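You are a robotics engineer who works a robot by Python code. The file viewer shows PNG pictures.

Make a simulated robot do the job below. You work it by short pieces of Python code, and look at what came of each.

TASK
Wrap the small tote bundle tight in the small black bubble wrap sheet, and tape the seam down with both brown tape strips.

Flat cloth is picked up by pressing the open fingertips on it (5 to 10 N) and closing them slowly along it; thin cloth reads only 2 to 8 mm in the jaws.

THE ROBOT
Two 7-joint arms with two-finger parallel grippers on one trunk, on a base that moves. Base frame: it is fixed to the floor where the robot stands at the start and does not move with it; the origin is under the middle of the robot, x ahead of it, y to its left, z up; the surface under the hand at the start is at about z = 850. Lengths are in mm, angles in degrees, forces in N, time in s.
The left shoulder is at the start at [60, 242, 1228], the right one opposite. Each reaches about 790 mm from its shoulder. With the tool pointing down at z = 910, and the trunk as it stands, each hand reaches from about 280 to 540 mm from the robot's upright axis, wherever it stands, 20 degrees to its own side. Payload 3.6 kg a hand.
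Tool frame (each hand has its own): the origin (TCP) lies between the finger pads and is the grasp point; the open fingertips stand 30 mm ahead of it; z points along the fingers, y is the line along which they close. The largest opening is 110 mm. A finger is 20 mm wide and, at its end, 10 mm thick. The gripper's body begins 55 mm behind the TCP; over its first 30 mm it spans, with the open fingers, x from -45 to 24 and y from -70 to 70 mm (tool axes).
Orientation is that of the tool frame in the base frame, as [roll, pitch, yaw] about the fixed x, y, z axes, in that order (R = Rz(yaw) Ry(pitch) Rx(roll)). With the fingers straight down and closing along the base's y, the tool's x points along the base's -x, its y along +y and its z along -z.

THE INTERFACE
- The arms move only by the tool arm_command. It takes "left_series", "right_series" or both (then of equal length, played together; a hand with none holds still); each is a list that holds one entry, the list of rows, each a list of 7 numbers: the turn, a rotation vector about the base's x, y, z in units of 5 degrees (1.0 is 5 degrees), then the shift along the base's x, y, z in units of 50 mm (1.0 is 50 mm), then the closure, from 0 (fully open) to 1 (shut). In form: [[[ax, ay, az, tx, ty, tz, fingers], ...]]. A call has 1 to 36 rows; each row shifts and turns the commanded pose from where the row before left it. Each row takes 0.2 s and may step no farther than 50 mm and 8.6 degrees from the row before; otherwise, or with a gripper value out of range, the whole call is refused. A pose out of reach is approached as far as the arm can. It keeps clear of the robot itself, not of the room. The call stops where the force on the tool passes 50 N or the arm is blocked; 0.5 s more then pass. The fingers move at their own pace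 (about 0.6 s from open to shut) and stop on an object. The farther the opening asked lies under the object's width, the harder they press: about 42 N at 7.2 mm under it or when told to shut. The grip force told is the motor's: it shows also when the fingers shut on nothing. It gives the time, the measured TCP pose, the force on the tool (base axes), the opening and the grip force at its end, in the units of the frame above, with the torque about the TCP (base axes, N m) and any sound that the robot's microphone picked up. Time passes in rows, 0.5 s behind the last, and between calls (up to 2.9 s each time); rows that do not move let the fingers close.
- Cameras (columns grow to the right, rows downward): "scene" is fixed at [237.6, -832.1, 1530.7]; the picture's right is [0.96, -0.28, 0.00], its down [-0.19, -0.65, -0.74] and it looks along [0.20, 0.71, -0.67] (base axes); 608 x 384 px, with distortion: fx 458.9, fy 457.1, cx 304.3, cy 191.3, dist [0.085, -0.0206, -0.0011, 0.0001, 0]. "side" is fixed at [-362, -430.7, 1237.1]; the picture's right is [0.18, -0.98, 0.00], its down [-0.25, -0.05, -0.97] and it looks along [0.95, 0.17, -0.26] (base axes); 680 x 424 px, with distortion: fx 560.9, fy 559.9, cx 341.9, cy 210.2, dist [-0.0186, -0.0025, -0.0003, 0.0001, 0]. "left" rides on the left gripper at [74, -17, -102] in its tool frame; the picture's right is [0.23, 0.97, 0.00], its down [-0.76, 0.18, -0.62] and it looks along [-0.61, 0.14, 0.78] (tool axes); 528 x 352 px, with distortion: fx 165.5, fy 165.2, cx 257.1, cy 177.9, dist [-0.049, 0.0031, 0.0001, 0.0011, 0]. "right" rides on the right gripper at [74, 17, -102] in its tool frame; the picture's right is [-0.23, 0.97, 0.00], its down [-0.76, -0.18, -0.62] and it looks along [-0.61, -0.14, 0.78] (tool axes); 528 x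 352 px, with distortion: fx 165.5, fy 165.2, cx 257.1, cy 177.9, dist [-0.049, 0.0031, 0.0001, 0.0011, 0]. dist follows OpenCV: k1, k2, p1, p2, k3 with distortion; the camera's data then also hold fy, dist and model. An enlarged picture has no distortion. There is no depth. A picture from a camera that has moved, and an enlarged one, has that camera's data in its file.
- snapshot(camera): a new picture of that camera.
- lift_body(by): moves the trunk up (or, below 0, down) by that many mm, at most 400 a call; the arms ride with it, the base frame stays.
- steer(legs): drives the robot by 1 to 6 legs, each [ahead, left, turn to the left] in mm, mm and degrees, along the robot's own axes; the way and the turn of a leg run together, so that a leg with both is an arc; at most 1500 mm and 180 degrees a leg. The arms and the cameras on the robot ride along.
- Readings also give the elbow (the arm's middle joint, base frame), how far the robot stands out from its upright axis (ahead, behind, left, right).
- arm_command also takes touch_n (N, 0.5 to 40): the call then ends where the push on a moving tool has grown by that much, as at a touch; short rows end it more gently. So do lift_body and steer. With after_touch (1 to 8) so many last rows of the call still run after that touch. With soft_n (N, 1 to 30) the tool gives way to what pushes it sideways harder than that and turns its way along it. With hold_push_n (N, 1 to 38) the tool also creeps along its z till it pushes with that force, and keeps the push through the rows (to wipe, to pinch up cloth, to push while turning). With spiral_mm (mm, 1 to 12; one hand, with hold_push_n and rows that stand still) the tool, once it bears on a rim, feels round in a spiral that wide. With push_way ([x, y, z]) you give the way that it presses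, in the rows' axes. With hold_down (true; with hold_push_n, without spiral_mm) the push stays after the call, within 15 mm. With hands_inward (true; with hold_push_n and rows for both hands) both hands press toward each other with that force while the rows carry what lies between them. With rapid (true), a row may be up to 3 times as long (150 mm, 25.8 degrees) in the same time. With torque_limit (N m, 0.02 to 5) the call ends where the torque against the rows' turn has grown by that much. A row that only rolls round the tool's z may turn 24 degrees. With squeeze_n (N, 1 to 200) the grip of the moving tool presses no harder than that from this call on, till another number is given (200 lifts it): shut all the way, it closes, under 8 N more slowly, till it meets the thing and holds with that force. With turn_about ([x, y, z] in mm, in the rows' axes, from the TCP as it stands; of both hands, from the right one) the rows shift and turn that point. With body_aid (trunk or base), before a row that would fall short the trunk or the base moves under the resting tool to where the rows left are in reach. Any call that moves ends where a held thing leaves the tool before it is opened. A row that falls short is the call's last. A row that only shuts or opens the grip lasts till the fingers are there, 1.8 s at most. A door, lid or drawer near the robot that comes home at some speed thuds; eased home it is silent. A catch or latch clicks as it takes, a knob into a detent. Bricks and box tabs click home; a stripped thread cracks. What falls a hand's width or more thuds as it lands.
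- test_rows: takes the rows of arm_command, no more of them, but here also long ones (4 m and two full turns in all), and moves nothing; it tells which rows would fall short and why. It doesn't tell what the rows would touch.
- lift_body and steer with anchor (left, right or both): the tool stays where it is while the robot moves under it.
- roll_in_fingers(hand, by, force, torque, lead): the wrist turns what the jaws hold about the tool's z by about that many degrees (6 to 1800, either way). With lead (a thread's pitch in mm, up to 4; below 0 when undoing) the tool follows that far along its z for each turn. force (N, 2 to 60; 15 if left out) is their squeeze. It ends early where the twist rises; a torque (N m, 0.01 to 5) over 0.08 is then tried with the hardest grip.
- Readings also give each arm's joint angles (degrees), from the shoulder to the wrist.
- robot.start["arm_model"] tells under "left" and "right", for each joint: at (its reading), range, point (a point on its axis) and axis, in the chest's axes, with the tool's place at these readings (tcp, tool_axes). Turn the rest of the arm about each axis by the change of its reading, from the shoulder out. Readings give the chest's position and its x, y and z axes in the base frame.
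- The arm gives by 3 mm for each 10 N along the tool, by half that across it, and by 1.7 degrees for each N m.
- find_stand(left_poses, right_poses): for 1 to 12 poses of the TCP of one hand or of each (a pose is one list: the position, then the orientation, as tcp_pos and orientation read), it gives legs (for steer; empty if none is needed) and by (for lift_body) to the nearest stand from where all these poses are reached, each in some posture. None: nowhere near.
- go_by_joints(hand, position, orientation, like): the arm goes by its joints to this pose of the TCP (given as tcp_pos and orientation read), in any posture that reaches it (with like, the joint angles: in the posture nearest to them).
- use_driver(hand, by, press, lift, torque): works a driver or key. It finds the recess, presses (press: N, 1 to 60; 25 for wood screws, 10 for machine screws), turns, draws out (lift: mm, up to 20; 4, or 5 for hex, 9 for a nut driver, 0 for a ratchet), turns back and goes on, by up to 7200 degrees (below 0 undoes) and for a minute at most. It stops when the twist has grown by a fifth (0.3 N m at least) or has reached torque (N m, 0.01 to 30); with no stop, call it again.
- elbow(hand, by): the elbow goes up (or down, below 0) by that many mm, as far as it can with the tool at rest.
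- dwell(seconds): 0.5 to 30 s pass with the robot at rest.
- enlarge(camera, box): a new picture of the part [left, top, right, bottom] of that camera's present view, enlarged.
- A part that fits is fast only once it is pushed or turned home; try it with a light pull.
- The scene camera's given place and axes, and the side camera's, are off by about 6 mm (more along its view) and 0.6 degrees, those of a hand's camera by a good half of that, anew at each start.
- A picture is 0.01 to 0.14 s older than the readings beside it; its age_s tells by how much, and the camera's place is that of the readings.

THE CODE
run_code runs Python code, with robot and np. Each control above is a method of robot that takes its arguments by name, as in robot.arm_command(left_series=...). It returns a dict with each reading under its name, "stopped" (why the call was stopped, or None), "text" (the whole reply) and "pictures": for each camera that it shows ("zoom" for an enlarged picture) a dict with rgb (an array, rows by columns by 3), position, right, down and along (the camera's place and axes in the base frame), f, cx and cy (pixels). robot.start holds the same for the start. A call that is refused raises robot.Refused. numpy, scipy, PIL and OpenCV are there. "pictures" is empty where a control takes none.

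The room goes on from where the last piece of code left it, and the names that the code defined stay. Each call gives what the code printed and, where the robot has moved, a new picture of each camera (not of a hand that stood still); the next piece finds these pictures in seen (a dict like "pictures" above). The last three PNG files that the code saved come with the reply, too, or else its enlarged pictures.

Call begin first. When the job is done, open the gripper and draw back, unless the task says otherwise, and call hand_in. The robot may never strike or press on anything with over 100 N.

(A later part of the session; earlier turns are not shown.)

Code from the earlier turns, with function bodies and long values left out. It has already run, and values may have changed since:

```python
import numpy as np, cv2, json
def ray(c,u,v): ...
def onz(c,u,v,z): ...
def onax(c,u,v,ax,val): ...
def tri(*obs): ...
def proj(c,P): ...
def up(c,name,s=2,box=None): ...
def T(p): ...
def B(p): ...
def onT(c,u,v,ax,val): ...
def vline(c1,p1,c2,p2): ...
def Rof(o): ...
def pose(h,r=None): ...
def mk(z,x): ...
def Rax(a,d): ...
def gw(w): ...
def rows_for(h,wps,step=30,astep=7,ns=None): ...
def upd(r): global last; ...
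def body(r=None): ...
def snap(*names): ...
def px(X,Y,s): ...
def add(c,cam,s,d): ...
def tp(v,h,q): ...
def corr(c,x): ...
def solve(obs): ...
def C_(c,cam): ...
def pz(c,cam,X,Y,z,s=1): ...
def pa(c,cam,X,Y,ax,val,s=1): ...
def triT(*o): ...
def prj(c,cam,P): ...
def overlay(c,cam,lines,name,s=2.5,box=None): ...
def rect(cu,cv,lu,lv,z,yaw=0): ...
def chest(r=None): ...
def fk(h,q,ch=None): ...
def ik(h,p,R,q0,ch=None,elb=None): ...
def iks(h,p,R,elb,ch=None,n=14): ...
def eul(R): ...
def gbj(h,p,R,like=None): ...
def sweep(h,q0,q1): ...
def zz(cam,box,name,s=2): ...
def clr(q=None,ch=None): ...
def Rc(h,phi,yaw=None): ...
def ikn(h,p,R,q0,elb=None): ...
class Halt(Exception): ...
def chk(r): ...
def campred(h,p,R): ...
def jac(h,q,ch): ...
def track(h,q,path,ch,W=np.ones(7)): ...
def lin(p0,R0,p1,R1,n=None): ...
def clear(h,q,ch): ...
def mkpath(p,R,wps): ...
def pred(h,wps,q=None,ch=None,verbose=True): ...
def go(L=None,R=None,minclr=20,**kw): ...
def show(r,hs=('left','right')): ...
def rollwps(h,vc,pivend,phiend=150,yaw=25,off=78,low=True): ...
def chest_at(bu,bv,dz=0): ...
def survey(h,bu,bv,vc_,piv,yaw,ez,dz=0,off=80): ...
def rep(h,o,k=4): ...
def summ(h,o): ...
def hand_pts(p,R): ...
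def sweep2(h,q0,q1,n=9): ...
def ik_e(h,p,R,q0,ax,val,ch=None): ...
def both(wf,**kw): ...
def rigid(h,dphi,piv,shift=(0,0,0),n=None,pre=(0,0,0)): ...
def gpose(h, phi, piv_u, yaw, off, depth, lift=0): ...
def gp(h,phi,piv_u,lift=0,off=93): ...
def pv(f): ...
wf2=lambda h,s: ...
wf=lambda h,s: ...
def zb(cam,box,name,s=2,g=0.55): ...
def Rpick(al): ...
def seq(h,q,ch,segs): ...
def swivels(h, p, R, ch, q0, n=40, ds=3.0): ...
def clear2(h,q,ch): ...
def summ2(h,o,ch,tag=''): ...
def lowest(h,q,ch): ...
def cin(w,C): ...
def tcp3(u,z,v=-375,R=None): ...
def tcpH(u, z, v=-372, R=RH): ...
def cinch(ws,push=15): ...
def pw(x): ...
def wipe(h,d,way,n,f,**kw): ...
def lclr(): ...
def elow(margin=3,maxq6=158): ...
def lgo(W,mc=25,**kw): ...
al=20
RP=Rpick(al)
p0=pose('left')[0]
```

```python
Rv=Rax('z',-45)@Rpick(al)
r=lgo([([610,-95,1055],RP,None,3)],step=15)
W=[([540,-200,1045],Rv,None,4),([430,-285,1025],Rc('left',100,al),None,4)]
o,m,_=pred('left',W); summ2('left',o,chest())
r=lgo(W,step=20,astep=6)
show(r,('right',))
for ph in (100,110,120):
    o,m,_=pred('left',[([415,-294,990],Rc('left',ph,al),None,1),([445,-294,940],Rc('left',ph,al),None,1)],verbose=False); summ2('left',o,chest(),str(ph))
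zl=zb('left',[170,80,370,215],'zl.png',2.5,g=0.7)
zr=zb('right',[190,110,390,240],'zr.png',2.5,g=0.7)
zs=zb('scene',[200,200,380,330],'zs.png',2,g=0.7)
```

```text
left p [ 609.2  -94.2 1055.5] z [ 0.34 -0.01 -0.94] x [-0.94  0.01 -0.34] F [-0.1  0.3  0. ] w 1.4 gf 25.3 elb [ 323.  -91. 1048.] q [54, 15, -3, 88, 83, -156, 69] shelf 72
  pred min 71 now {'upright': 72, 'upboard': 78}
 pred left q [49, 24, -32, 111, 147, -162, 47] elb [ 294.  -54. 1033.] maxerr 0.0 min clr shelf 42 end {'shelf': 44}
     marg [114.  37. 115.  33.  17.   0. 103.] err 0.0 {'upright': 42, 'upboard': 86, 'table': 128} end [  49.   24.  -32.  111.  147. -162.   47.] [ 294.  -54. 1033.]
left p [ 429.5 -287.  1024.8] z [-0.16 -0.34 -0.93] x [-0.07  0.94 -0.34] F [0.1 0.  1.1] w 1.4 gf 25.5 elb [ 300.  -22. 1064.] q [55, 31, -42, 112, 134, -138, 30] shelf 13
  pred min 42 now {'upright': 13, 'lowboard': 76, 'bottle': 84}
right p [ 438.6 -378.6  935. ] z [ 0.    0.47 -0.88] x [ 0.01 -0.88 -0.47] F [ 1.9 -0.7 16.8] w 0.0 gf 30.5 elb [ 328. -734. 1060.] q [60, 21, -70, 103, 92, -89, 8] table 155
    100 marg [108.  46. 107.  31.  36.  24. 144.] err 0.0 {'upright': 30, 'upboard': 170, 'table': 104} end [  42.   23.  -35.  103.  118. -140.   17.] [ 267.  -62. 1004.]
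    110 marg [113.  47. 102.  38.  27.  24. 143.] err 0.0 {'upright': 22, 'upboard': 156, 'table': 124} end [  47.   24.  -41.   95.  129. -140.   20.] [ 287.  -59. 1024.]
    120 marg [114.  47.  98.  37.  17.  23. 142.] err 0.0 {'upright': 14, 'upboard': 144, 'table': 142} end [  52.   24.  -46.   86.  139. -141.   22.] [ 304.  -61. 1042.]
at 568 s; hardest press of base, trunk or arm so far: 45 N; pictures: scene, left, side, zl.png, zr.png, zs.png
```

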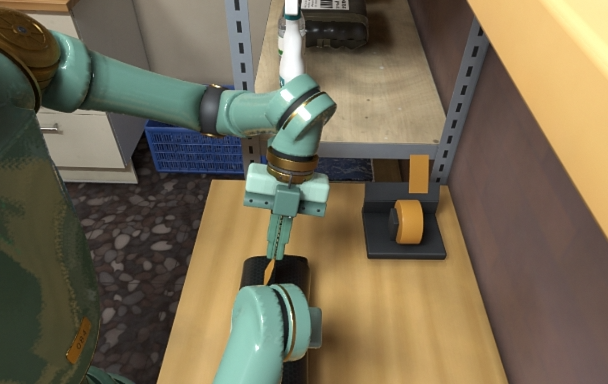

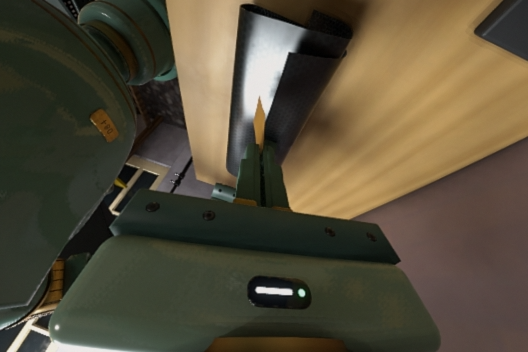

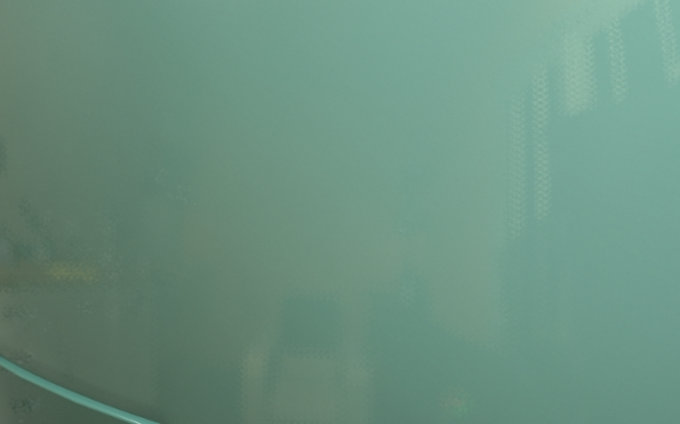

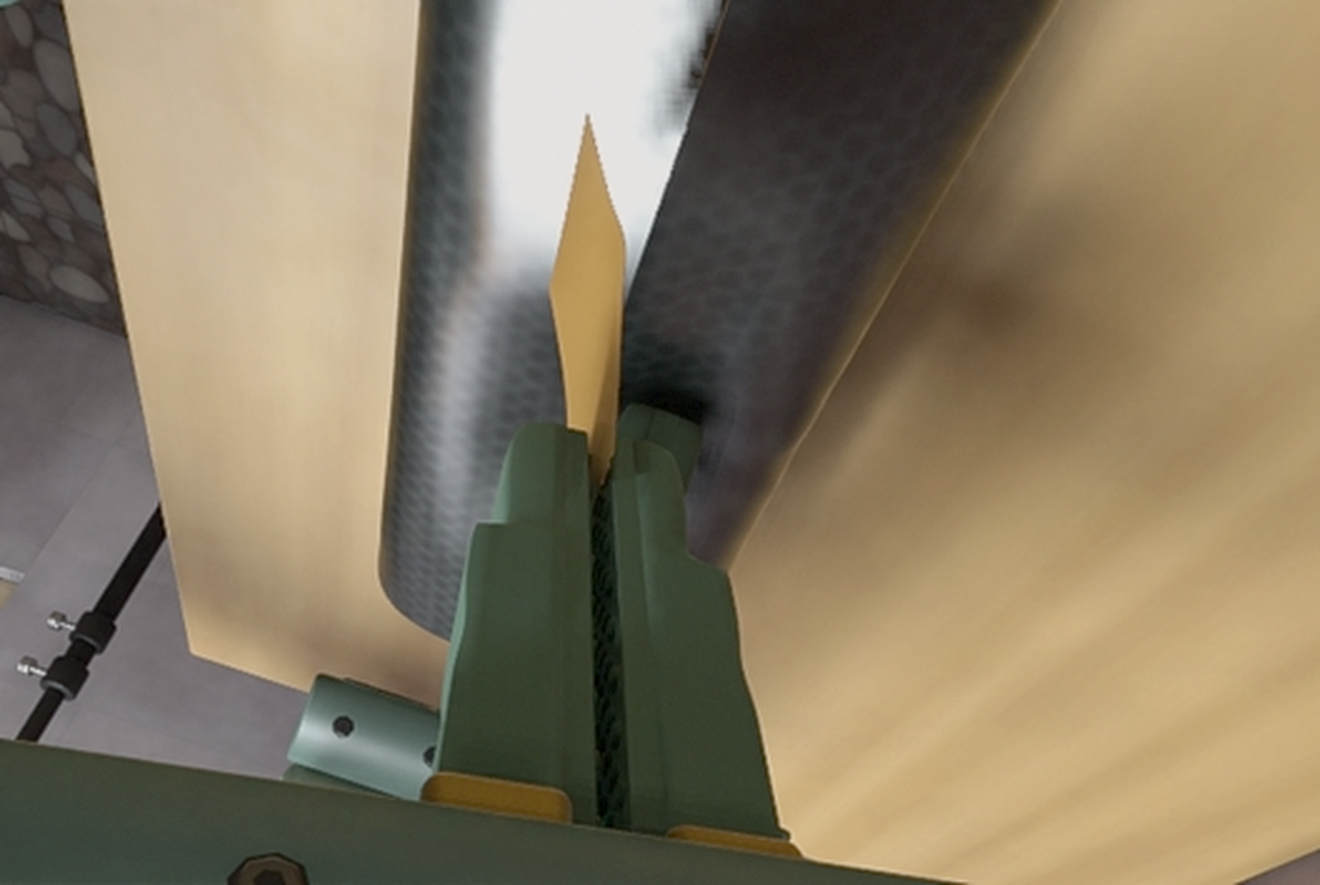

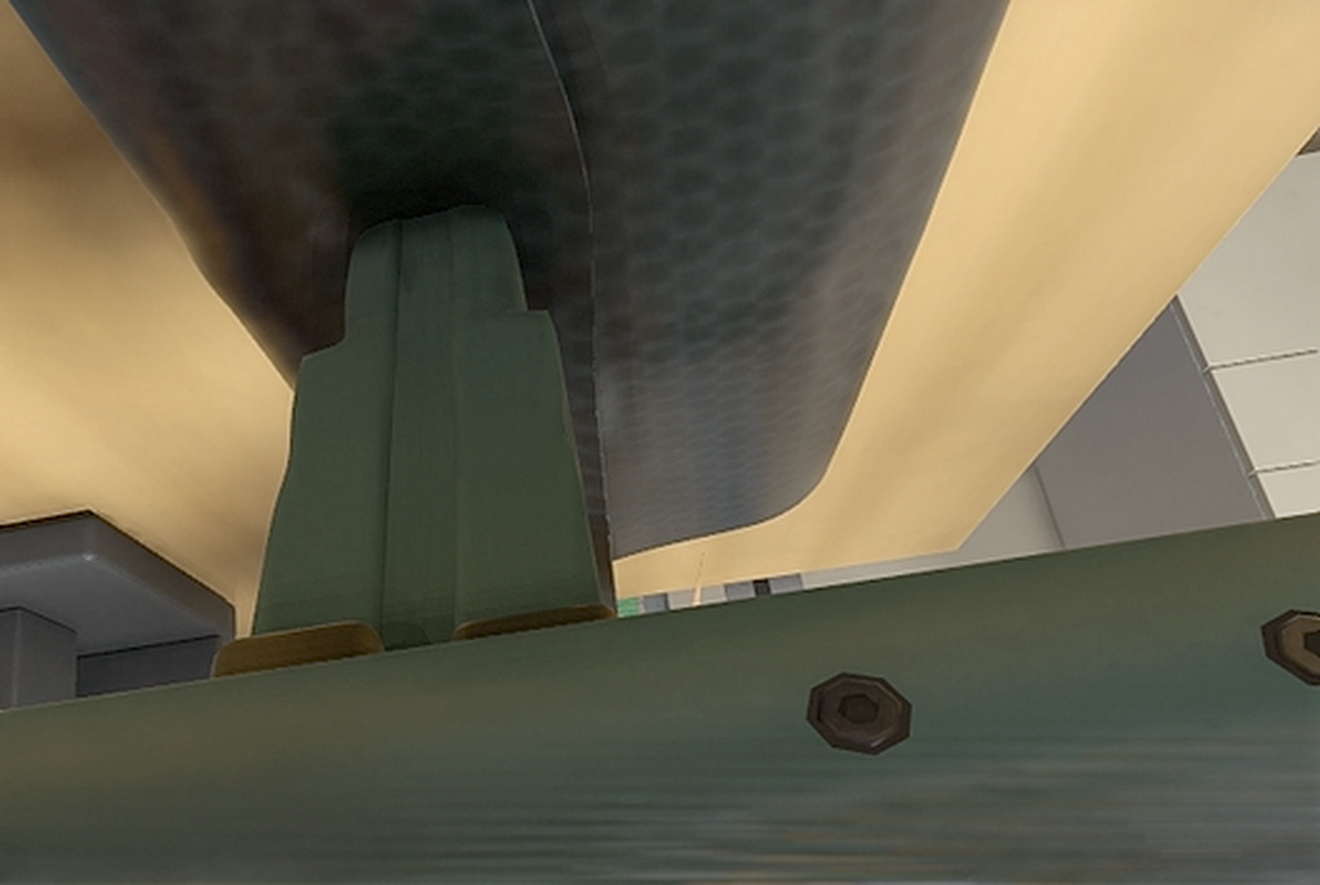

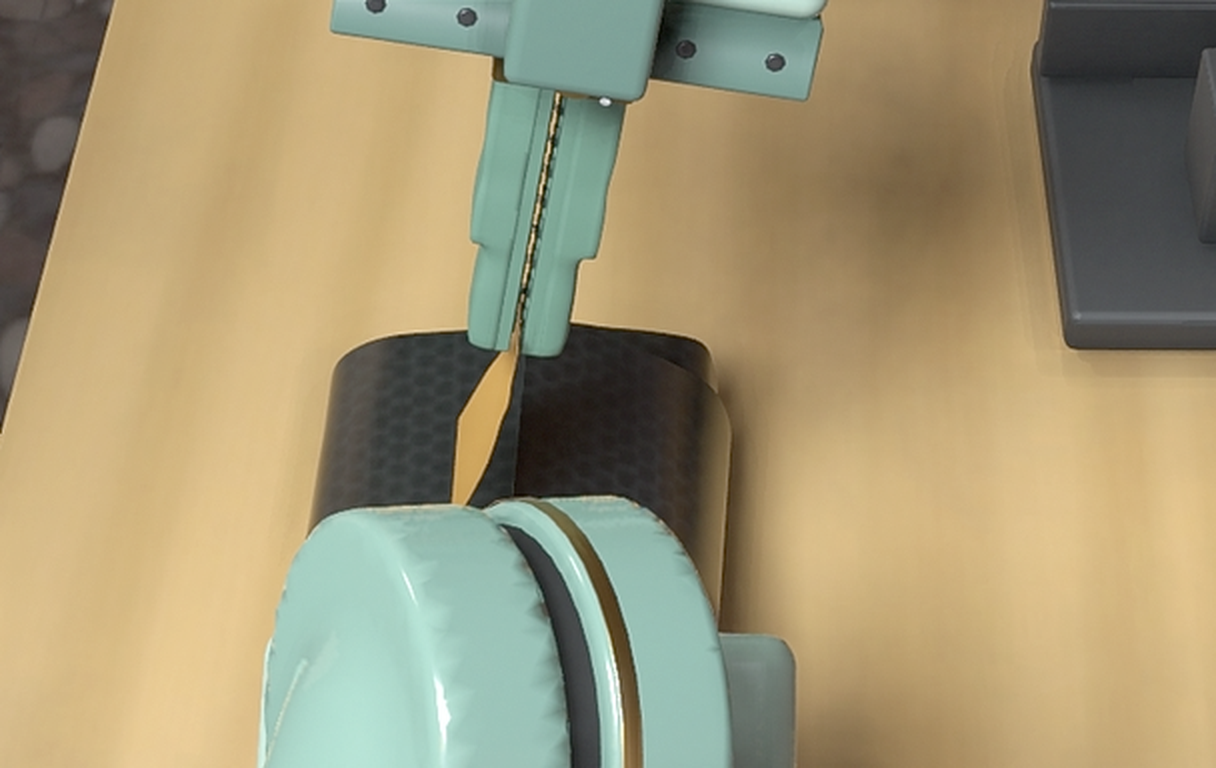

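```python
P,e=triT((zl,'left',588,115,2.5),(zs,'scene',457,418,2)); print('left corner',P,e)
p,R=pose('left'); tipc=p+R@[0,0,30]; print('tcp',p,'tip',tipc, 'corner in tool',R.T@(P-p))
print('right corner',pa(zl,'left',551,290,2,P[2],2.5))
print('kink',triT((zl,'left',626,242,2.5),(zs,'scene',503,352,2)))
print('seam scene',[pz(zs,'scene',*q,z,2).round(1) for q,z in [((520,360),920),((517,490),914)]])
print('seam L',[pz(zl,'left',*q,z,2.5).round(1) for q,z in [((730,0),917),((680,150),913),((628,295),910)]])
print('near sil',[pz(zs,'scene',*q,885,2).round(1) for q in [(328,390),(311,520)]],'far',[pz(zs,'scene',*q,880,2).round(1) for q in [(731,430),(722,620)]])
r=chk(upd(robot.elbow(hand='left',by=-22.))); show(r); print(lclr())
```

```text
left corner [ 405.8 -278.   935.8] [0.1, 0.1]
tcp [ 429.5 -287.  1024.8] tip [ 424.7 -297.2  997. ] corner in tool [39.8 -7.9 83.2]
right corner [ 406.7 -314.5  935.8]
kink (array([ 419. , -277.4,  963.9]), [0.4, 0.4])
seam scene [array([ 419.7, -245.3,  920. ]), array([ 421.9, -285.1,  914. ])]
seam L [array([ 421.7, -262.8,  917. ]), array([ 421.7, -292.6,  913. ]), array([ 420.9, -330.6,  910. ])]
near sil [array([ 360.6, -231.1,  885. ]), array([ 361.9, -276.9,  885. ])] far [array([ 479.6, -237.1,  880. ]), array([ 478.7, -301.8,  880. ])]
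left p [ 430.7 -287.  1025.7] z [-0.16 -0.34 -0.93] x [-0.07  0.94 -0.34] F [-0.1  0.1  0. ] w 1.4 gf 25.2 elb [ 297.  -38. 1048.] q [52, 28, -37, 111, 138, -148, 37] shelf 28
right p [ 438.2 -378.7  935.1] z [ 0.    0.47 -0.88] x [ 0.01 -0.88 -0.47] F [ 1.4 -1.  14.8] w 0.0 gf 30.4 elb [ 328. -734. 1060.] q [60, 21, -70, 103, 92, -89, 8] table 155
{'upright': 28, 'lowboard': 71, 'bottle': 98}
at 569 s; hardest press of base, trunk or arm so far: 45 N; pictures: scene, side
```

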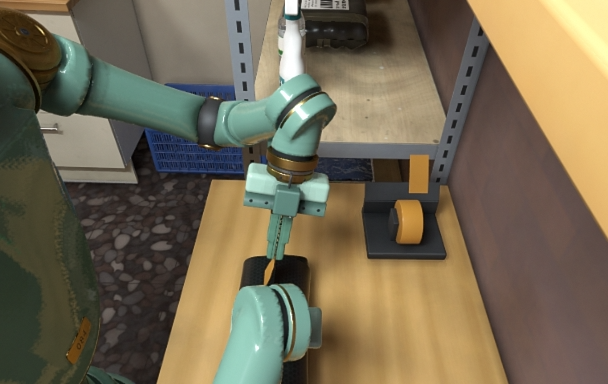

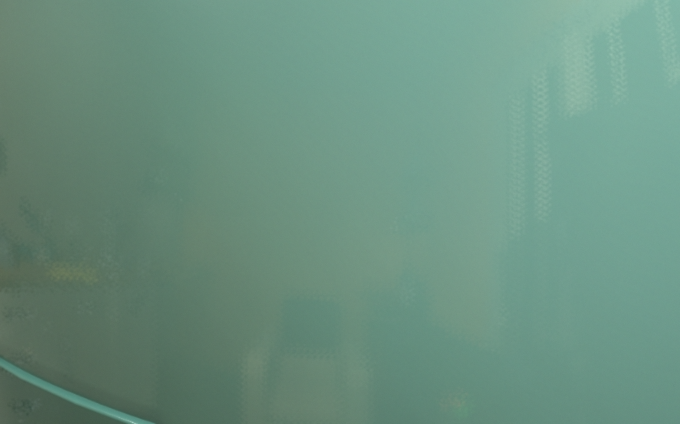

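```python
def tcpF(F,R,v):   # F=(u,z) of the finger pair's lowest corner, at the slit
    c=R@[10,0,30]; return np.array([F[0]-c[0],v,F[1]-c[2]])
E=np.array([384.,904.5]); vT=-293
def arc(g,c): return E+c*np.array([np.cos(np.radians(g)),np.sin(np.radians(g))])
RL1=Rc('left',100,al)
r=lgo([(tcpF(arc(73,60.6)+[0,8],RL1,vT),RL1,None,4)],step=10,mc=20)
zl=zb('left',[170,80,370,215],'zl0.png',2.5,g=0.7)
r=lgo([(tcpF(arc(73,59),RL1,vT),RL1,None,4),(tcpF(arc(62,57.5),RL1,vT),RL1,None,3),(tcpF(arc(48,56.5),RL1,vT),RL1,None,3)],step=5,mc=20)
zl=zb('left',[170,80,370,215],'zl.png',2.5,g=0.7)
zr=zb('right',[220,130,360,220],'zr.png',2.5,g=0.7)
```

```text
left p [ 406.9 -292.1 1001.5] z [-0.16 -0.34 -0.93] x [-0.06  0.94 -0.34] F [0.5 0.6 0.2] w 1.4 gf 25.8 elb [ 281.  -31. 1033.] q [48, 29, -39, 116, 132, -142, 33] shelf 29
  pred min 39 now {'upright': 29, 'lowboard': 62}
left p [ 427.6 -293.1  977.6] z [-0.16 -0.34 -0.93] x [-0.06  0.94 -0.34] F [-0.8 -0.8 -0.1] w 1.4 gf 25.3 elb [ 282.  -38. 1028.] q [47, 28, -39, 110, 126, -138, 25] shelf 35
  pred min 35 now {'upright': 35, 'lowboard': 63}
at 574 s; hardest press of base, trunk or arm so far: 45 N; pictures: scene, left, side, zl0.png, zl.png, zr.png
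```

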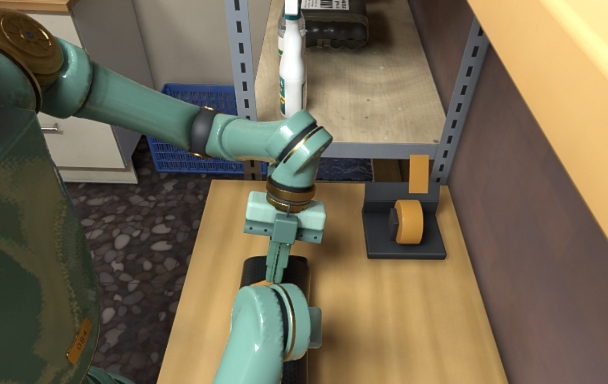

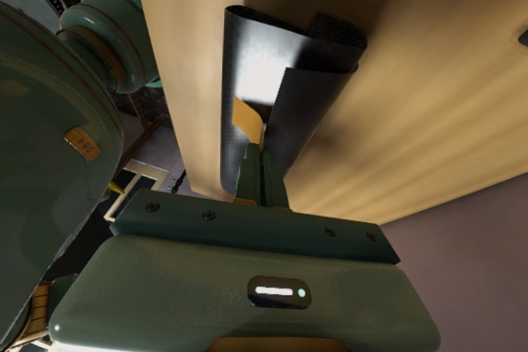

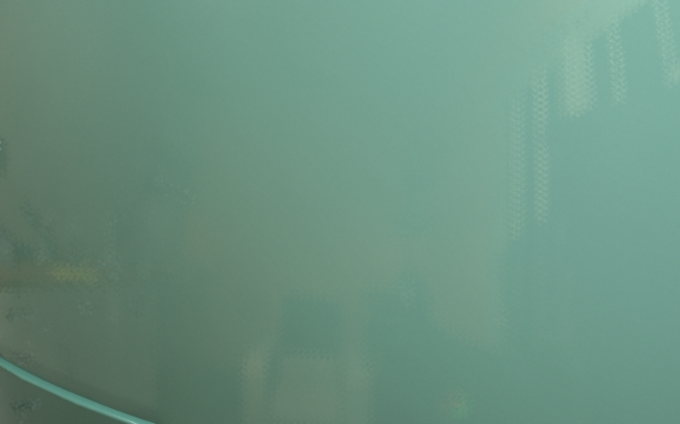

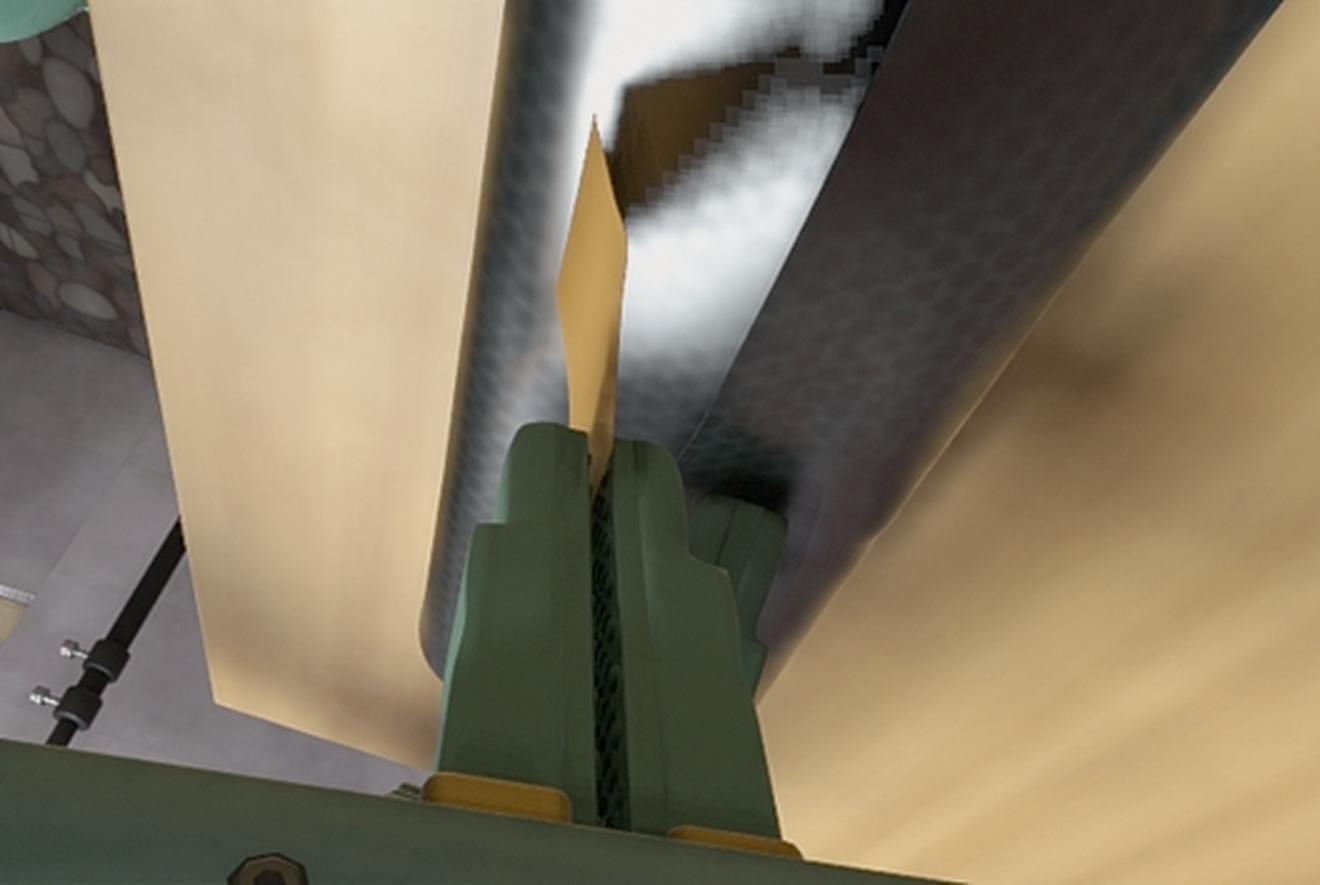

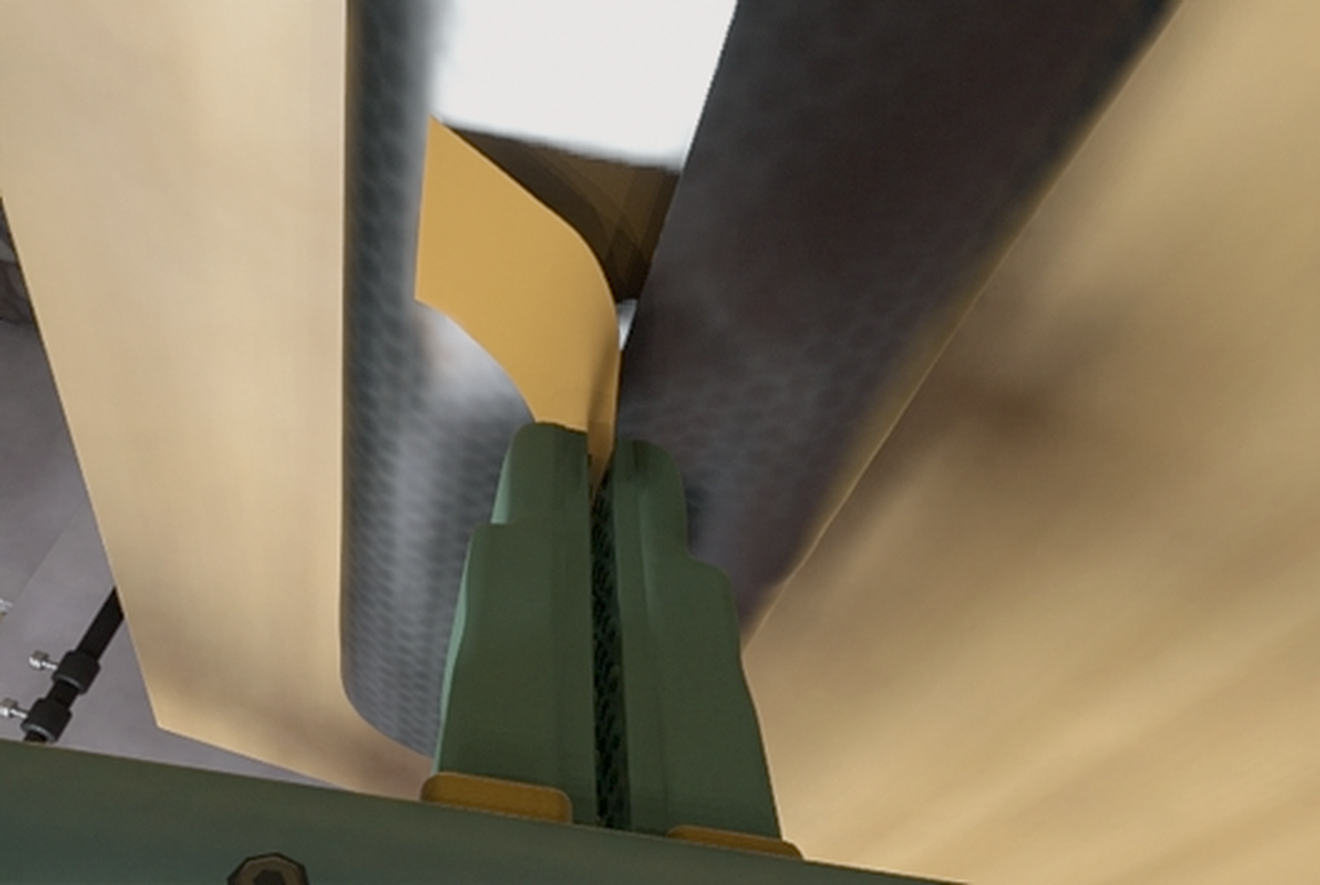

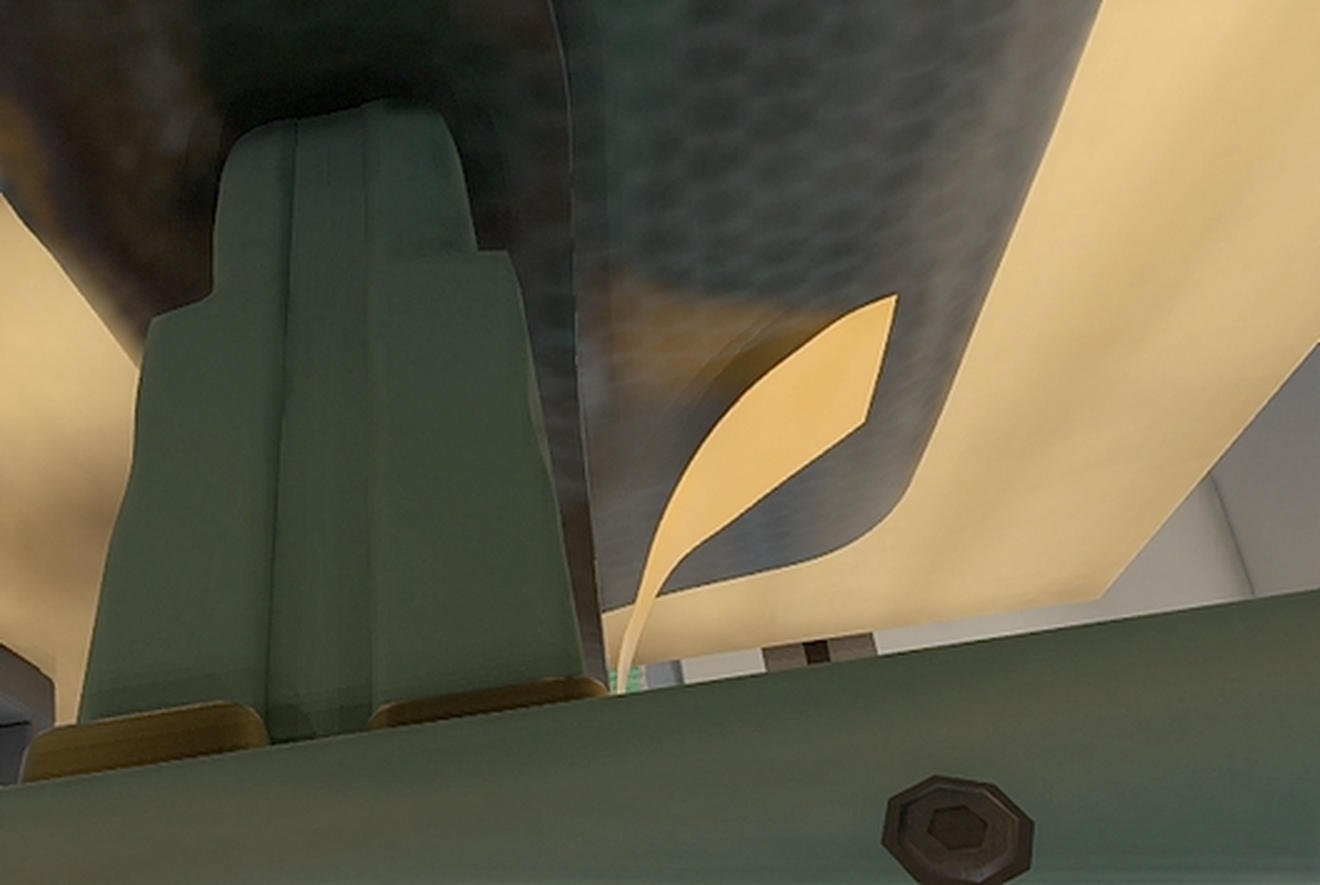

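```python
print('end L',triT((zl,'left',431,116,2.5),(zr,'right',866,422,2.5)),'end R',triT((zl,'left',416,298,2.5),(zr,'right',897,294,2.5)))
RL2=Rc('left',95,al); RL3=Rc('left',88,al)
r=lgo([(tcpF(arc(35,56.8),RL1,vT),RL1,None,3),(tcpF(arc(23,57),RL2,vT),RL2,None,3),(tcpF(arc(13,57.3),RL3,vT),RL3,None,4)],step=5,mc=20)
zl=zb('left',[170,80,370,215],'zl0.png',2.5,g=0.7)
zr=zb('right',[220,130,360,220],'zr.png',2.5,g=0.7)
```

```text
end L (array([ 379.9, -283. ,  904.8]), [1.9, 1.9]) end R (array([ 380.6, -319. ,  904.3]), [1.8, 1.8])
left p [ 438.  -294.4  949.2] z [ 0.03 -0.34 -0.94] x [ 0.02  0.94 -0.34] F [-1.4 -0.3 -0.5] w 1.4 gf 25.9 elb [247. -62. 987.] q [36, 22, -31, 115, 106, -138, 13] shelf 76
  pred min 42 now {'upright': 76, 'lowboard': 80}
at 576 s; hardest press of base, trunk or arm so far: 45 N; pictures: scene, left, side, zl0.png, zr.png
```

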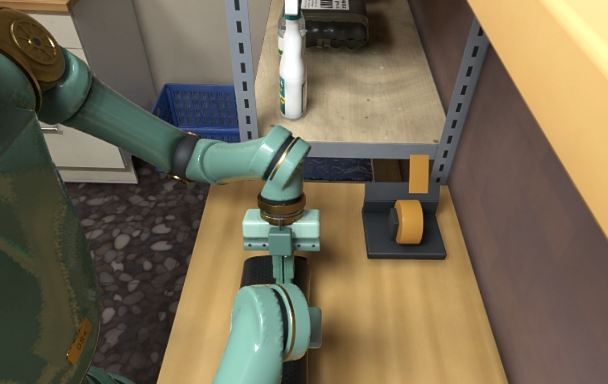

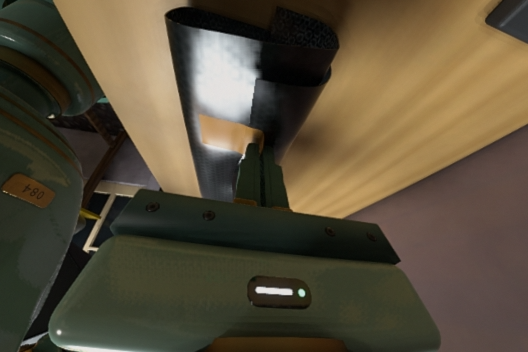

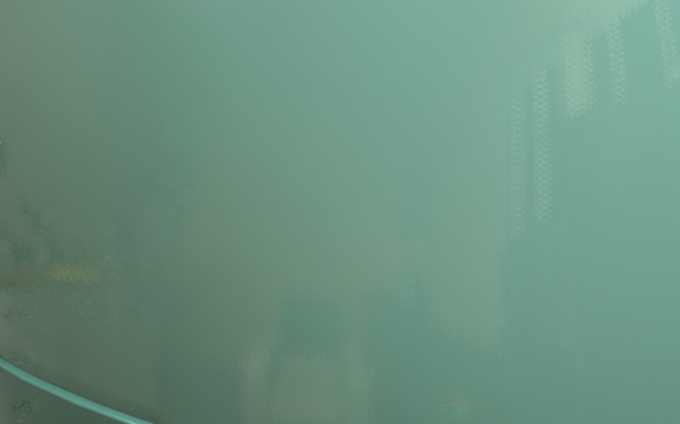

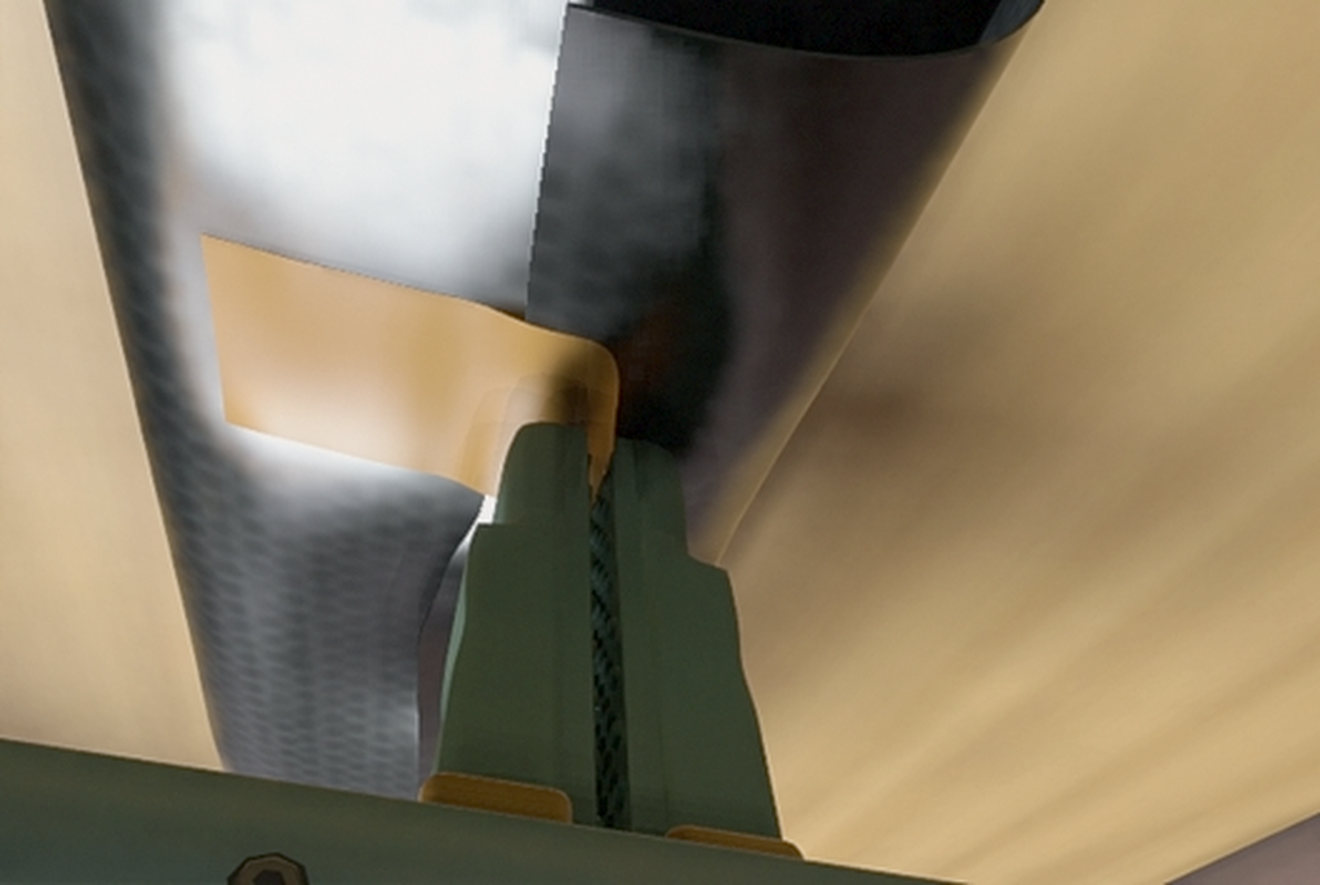

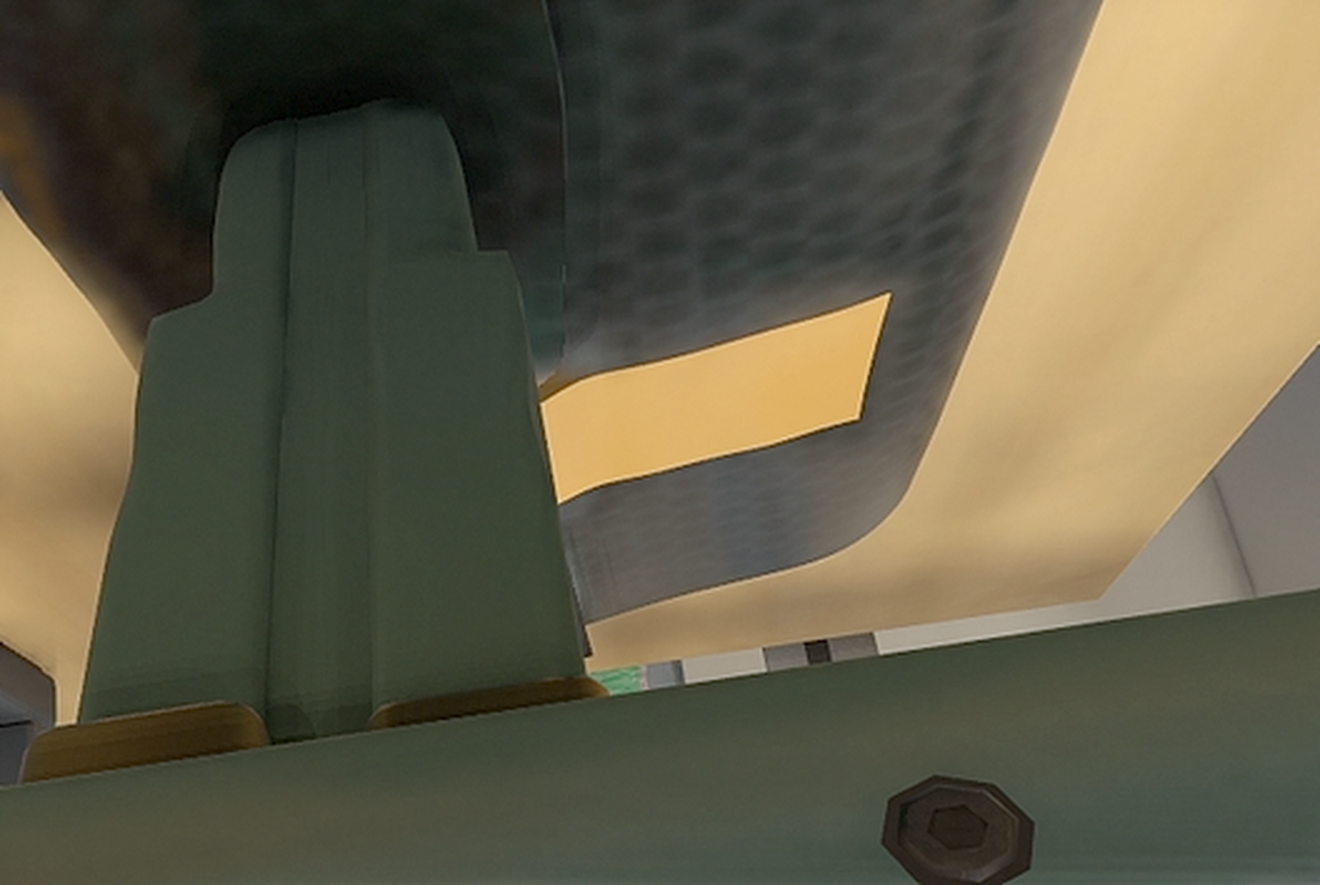

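```python
print(pose('left')[0], pose('right')[0])
```

```text
[ 438.  -294.4  949.2] [ 438.4 -378.7  935. ]
at 576 s; hardest press of base, trunk or arm so far: 45 N; pictures: none, as the robot has not moved
```

```python
c=snap('left','right','scene')
up(c['left'],'a.png',2); zb('right',[150,60,400,260],'b.png',2,0.7); up(c['scene'],'c.png',2)
```

```text
at 576 s; hardest press of base, trunk or arm so far: 45 N; pictures: a.png, b.png, c.png
```

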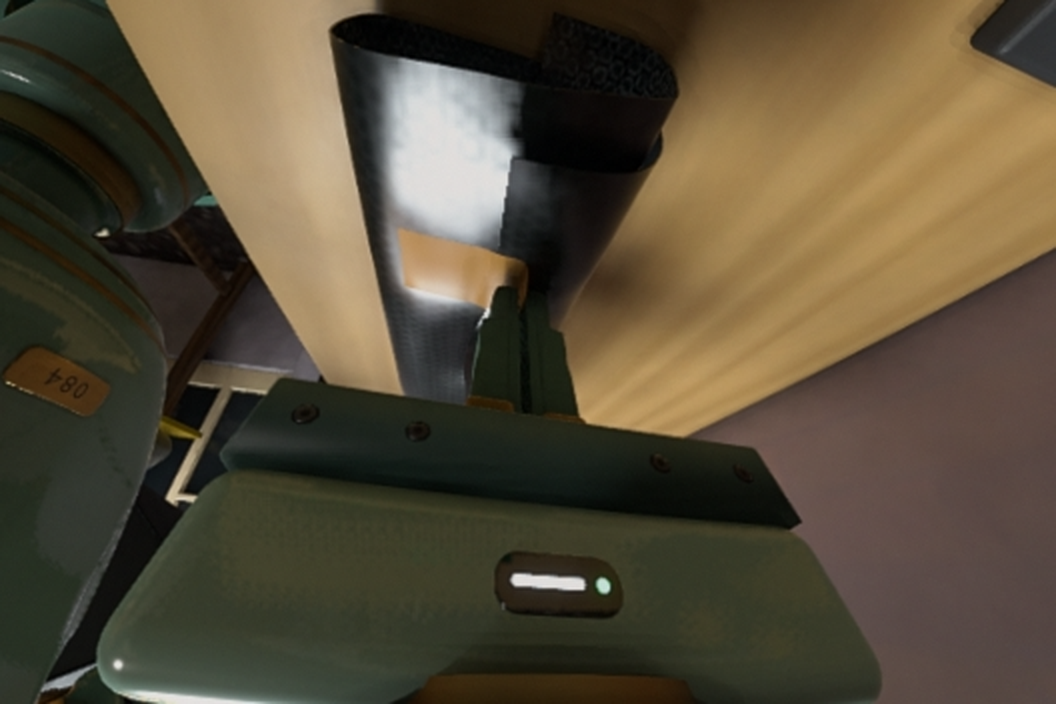

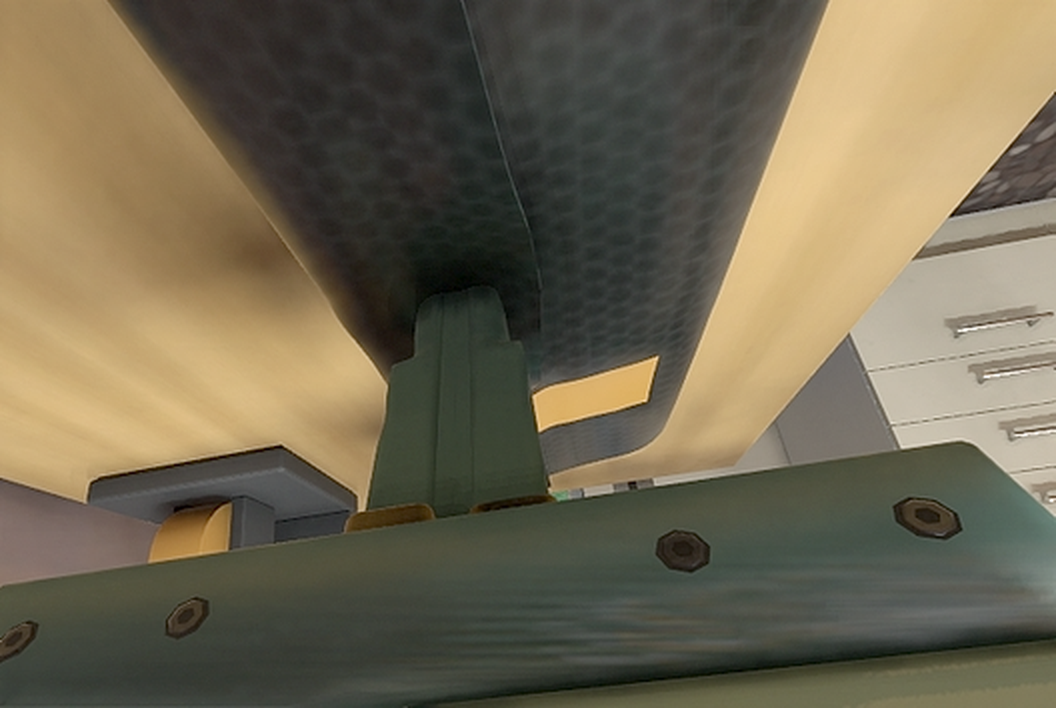

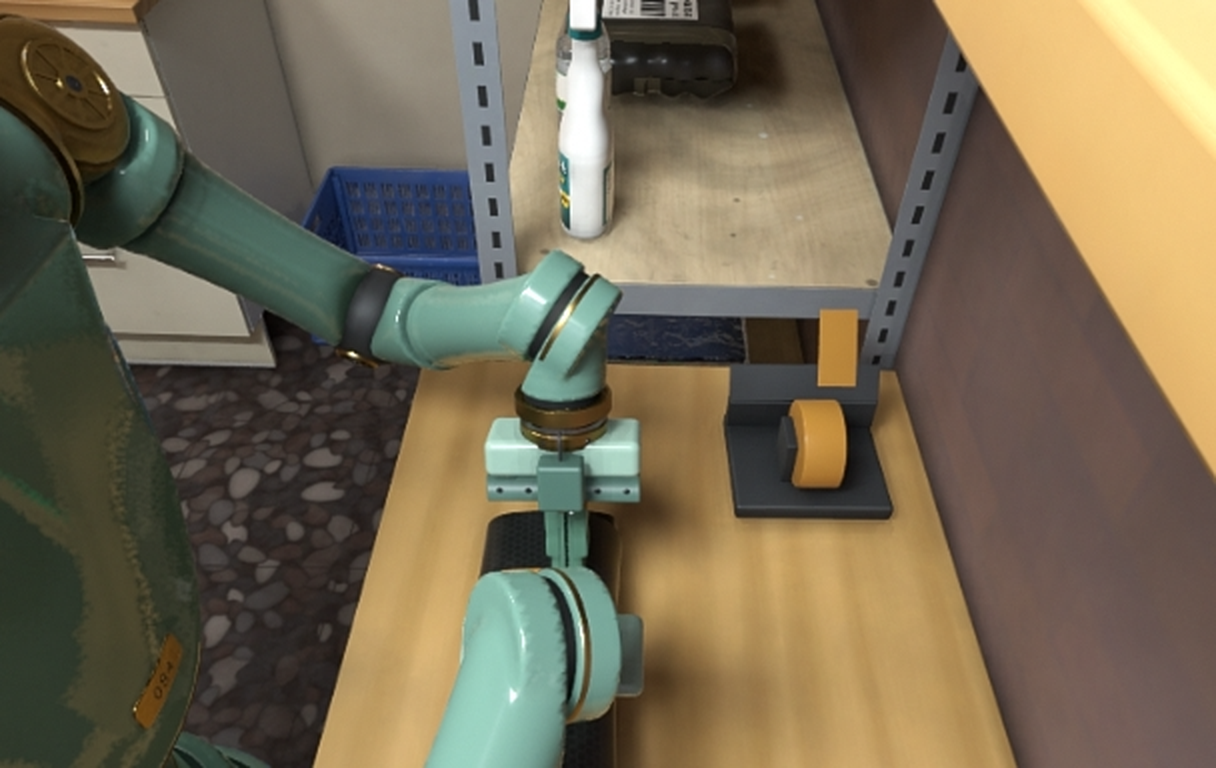

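```python
p0,R0=pose('left')
r=go(L=[(np.array([438.,-294.4,934.]),RL3,None,6)],step=3,touch_n=6)
show(r)
c=snap('left'); zb('left',[180,60,360,190],'a.png',2,0.7)
```

```text
STOPPED: stopped in row 6 (left hand): the force on the tool changed by as much as was asked; the c
left p [ 438.7 -293.5  940.6] z [ 0.03 -0.34 -0.94] x [ 0.02  0.94 -0.34] F [0.4 0.3 2.2] w 1.4 gf 25.2 elb [241. -63. 981.] q [34, 22, -31, 114, 104, -137, 11] shelf 82
STOPPED: stopped in row 6 (left hand): the force on the tool changed by as much as was asked; the c
left p [ 438.7 -293.5  940.6] z [ 0.03 -0.34 -0.94] x [ 0.02  0.94 -0.34] F [0.4 0.3 2.2] w 1.4 gf 25.2 elb [241. -63. 981.] q [34, 22, -31, 114, 104, -137, 11] shelf 82
right p [ 438.5 -378.7  934.9] z [ 0.    0.48 -0.88] x [ 0.01 -0.88 -0.48] F [ 2.5 -0.5 16.7] w 0.0 gf 30.5 elb [ 329. -735. 1058.] q [60, 21, -70, 103, 92, -89, 8] table 156
at 578 s; hardest press of base, trunk or arm so far: 45 N; pictures: scene, left, side, a.png
```

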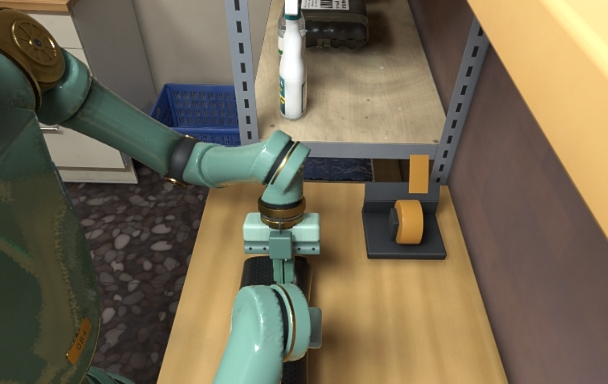

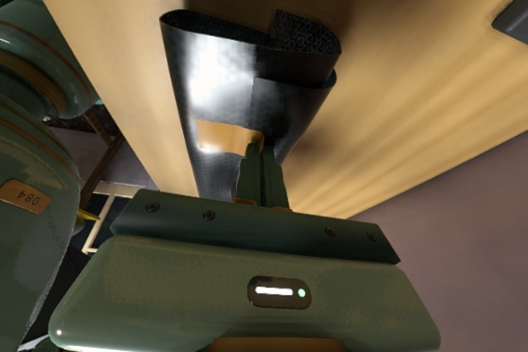

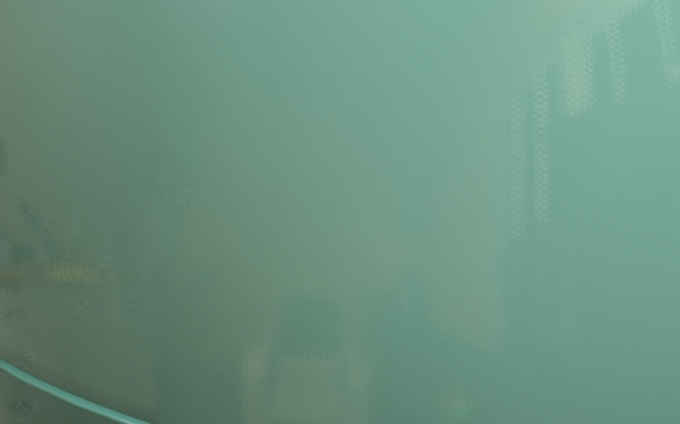

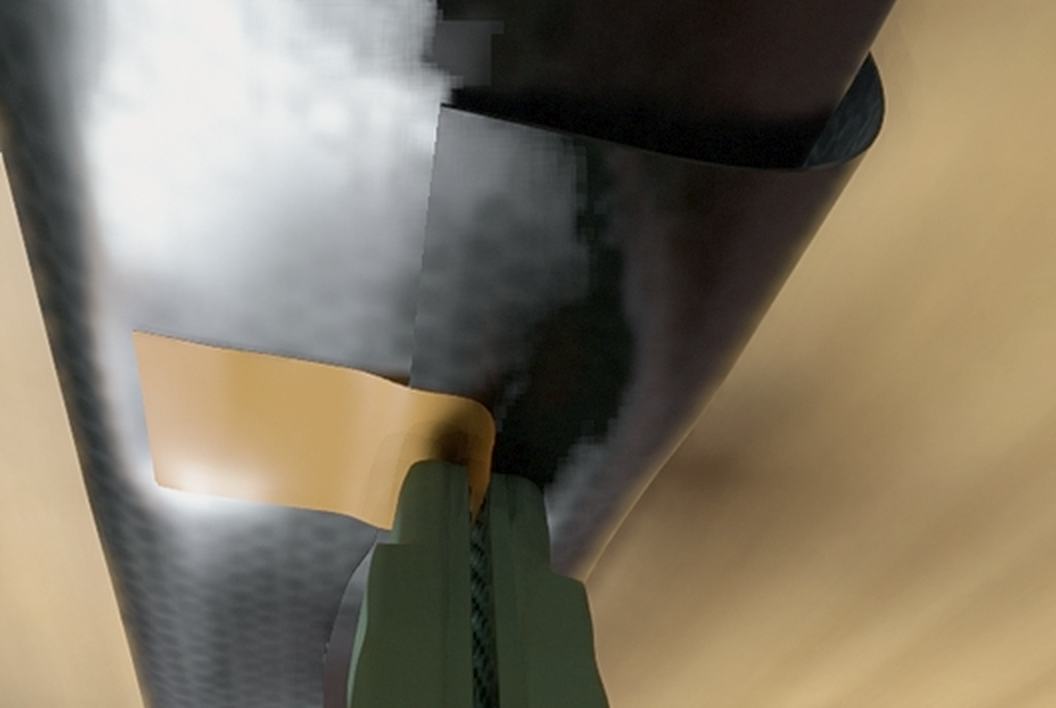

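```python
r=go(L=[(None,None,None,8)],hold_push_n=12,push_way=pw([0,0,-1]))
show(r)
c=snap('left'); zb('left',[180,60,360,190],'a.png',2,0.7); zb('right',[250,150,350,210],'b.png',2,0.7)
```

```text
left p [ 438.6 -293.9  936.3] z [ 0.04 -0.34 -0.94] x [ 0.01  0.94 -0.34] F [ 0.   0.5 10.8] w 1.6 gf 25.4 elb [235. -66. 979.] q [33, 22, -30, 114, 102, -136, 10] table 78
left p [ 438.6 -293.9  936.3] z [ 0.04 -0.34 -0.94] x [ 0.01  0.94 -0.34] F [ 0.   0.5 10.8] w 1.6 gf 25.4 elb [235. -66. 979.] q [33, 22, -30, 114, 102, -136, 10] table 78
right p [ 438.4 -378.7  934.9] z [ 0.    0.48 -0.88] x [ 0.01 -0.88 -0.48] F [ 3.1  0.  17.2] w 0.0 gf 30.4 elb [ 329. -735. 1058.] q [60, 21, -69, 103, 92, -89, 8] table 154
at 580 s; hardest press of base, trunk or arm so far: 45 N; pictures: scene, left, side, a.png, b.png
```

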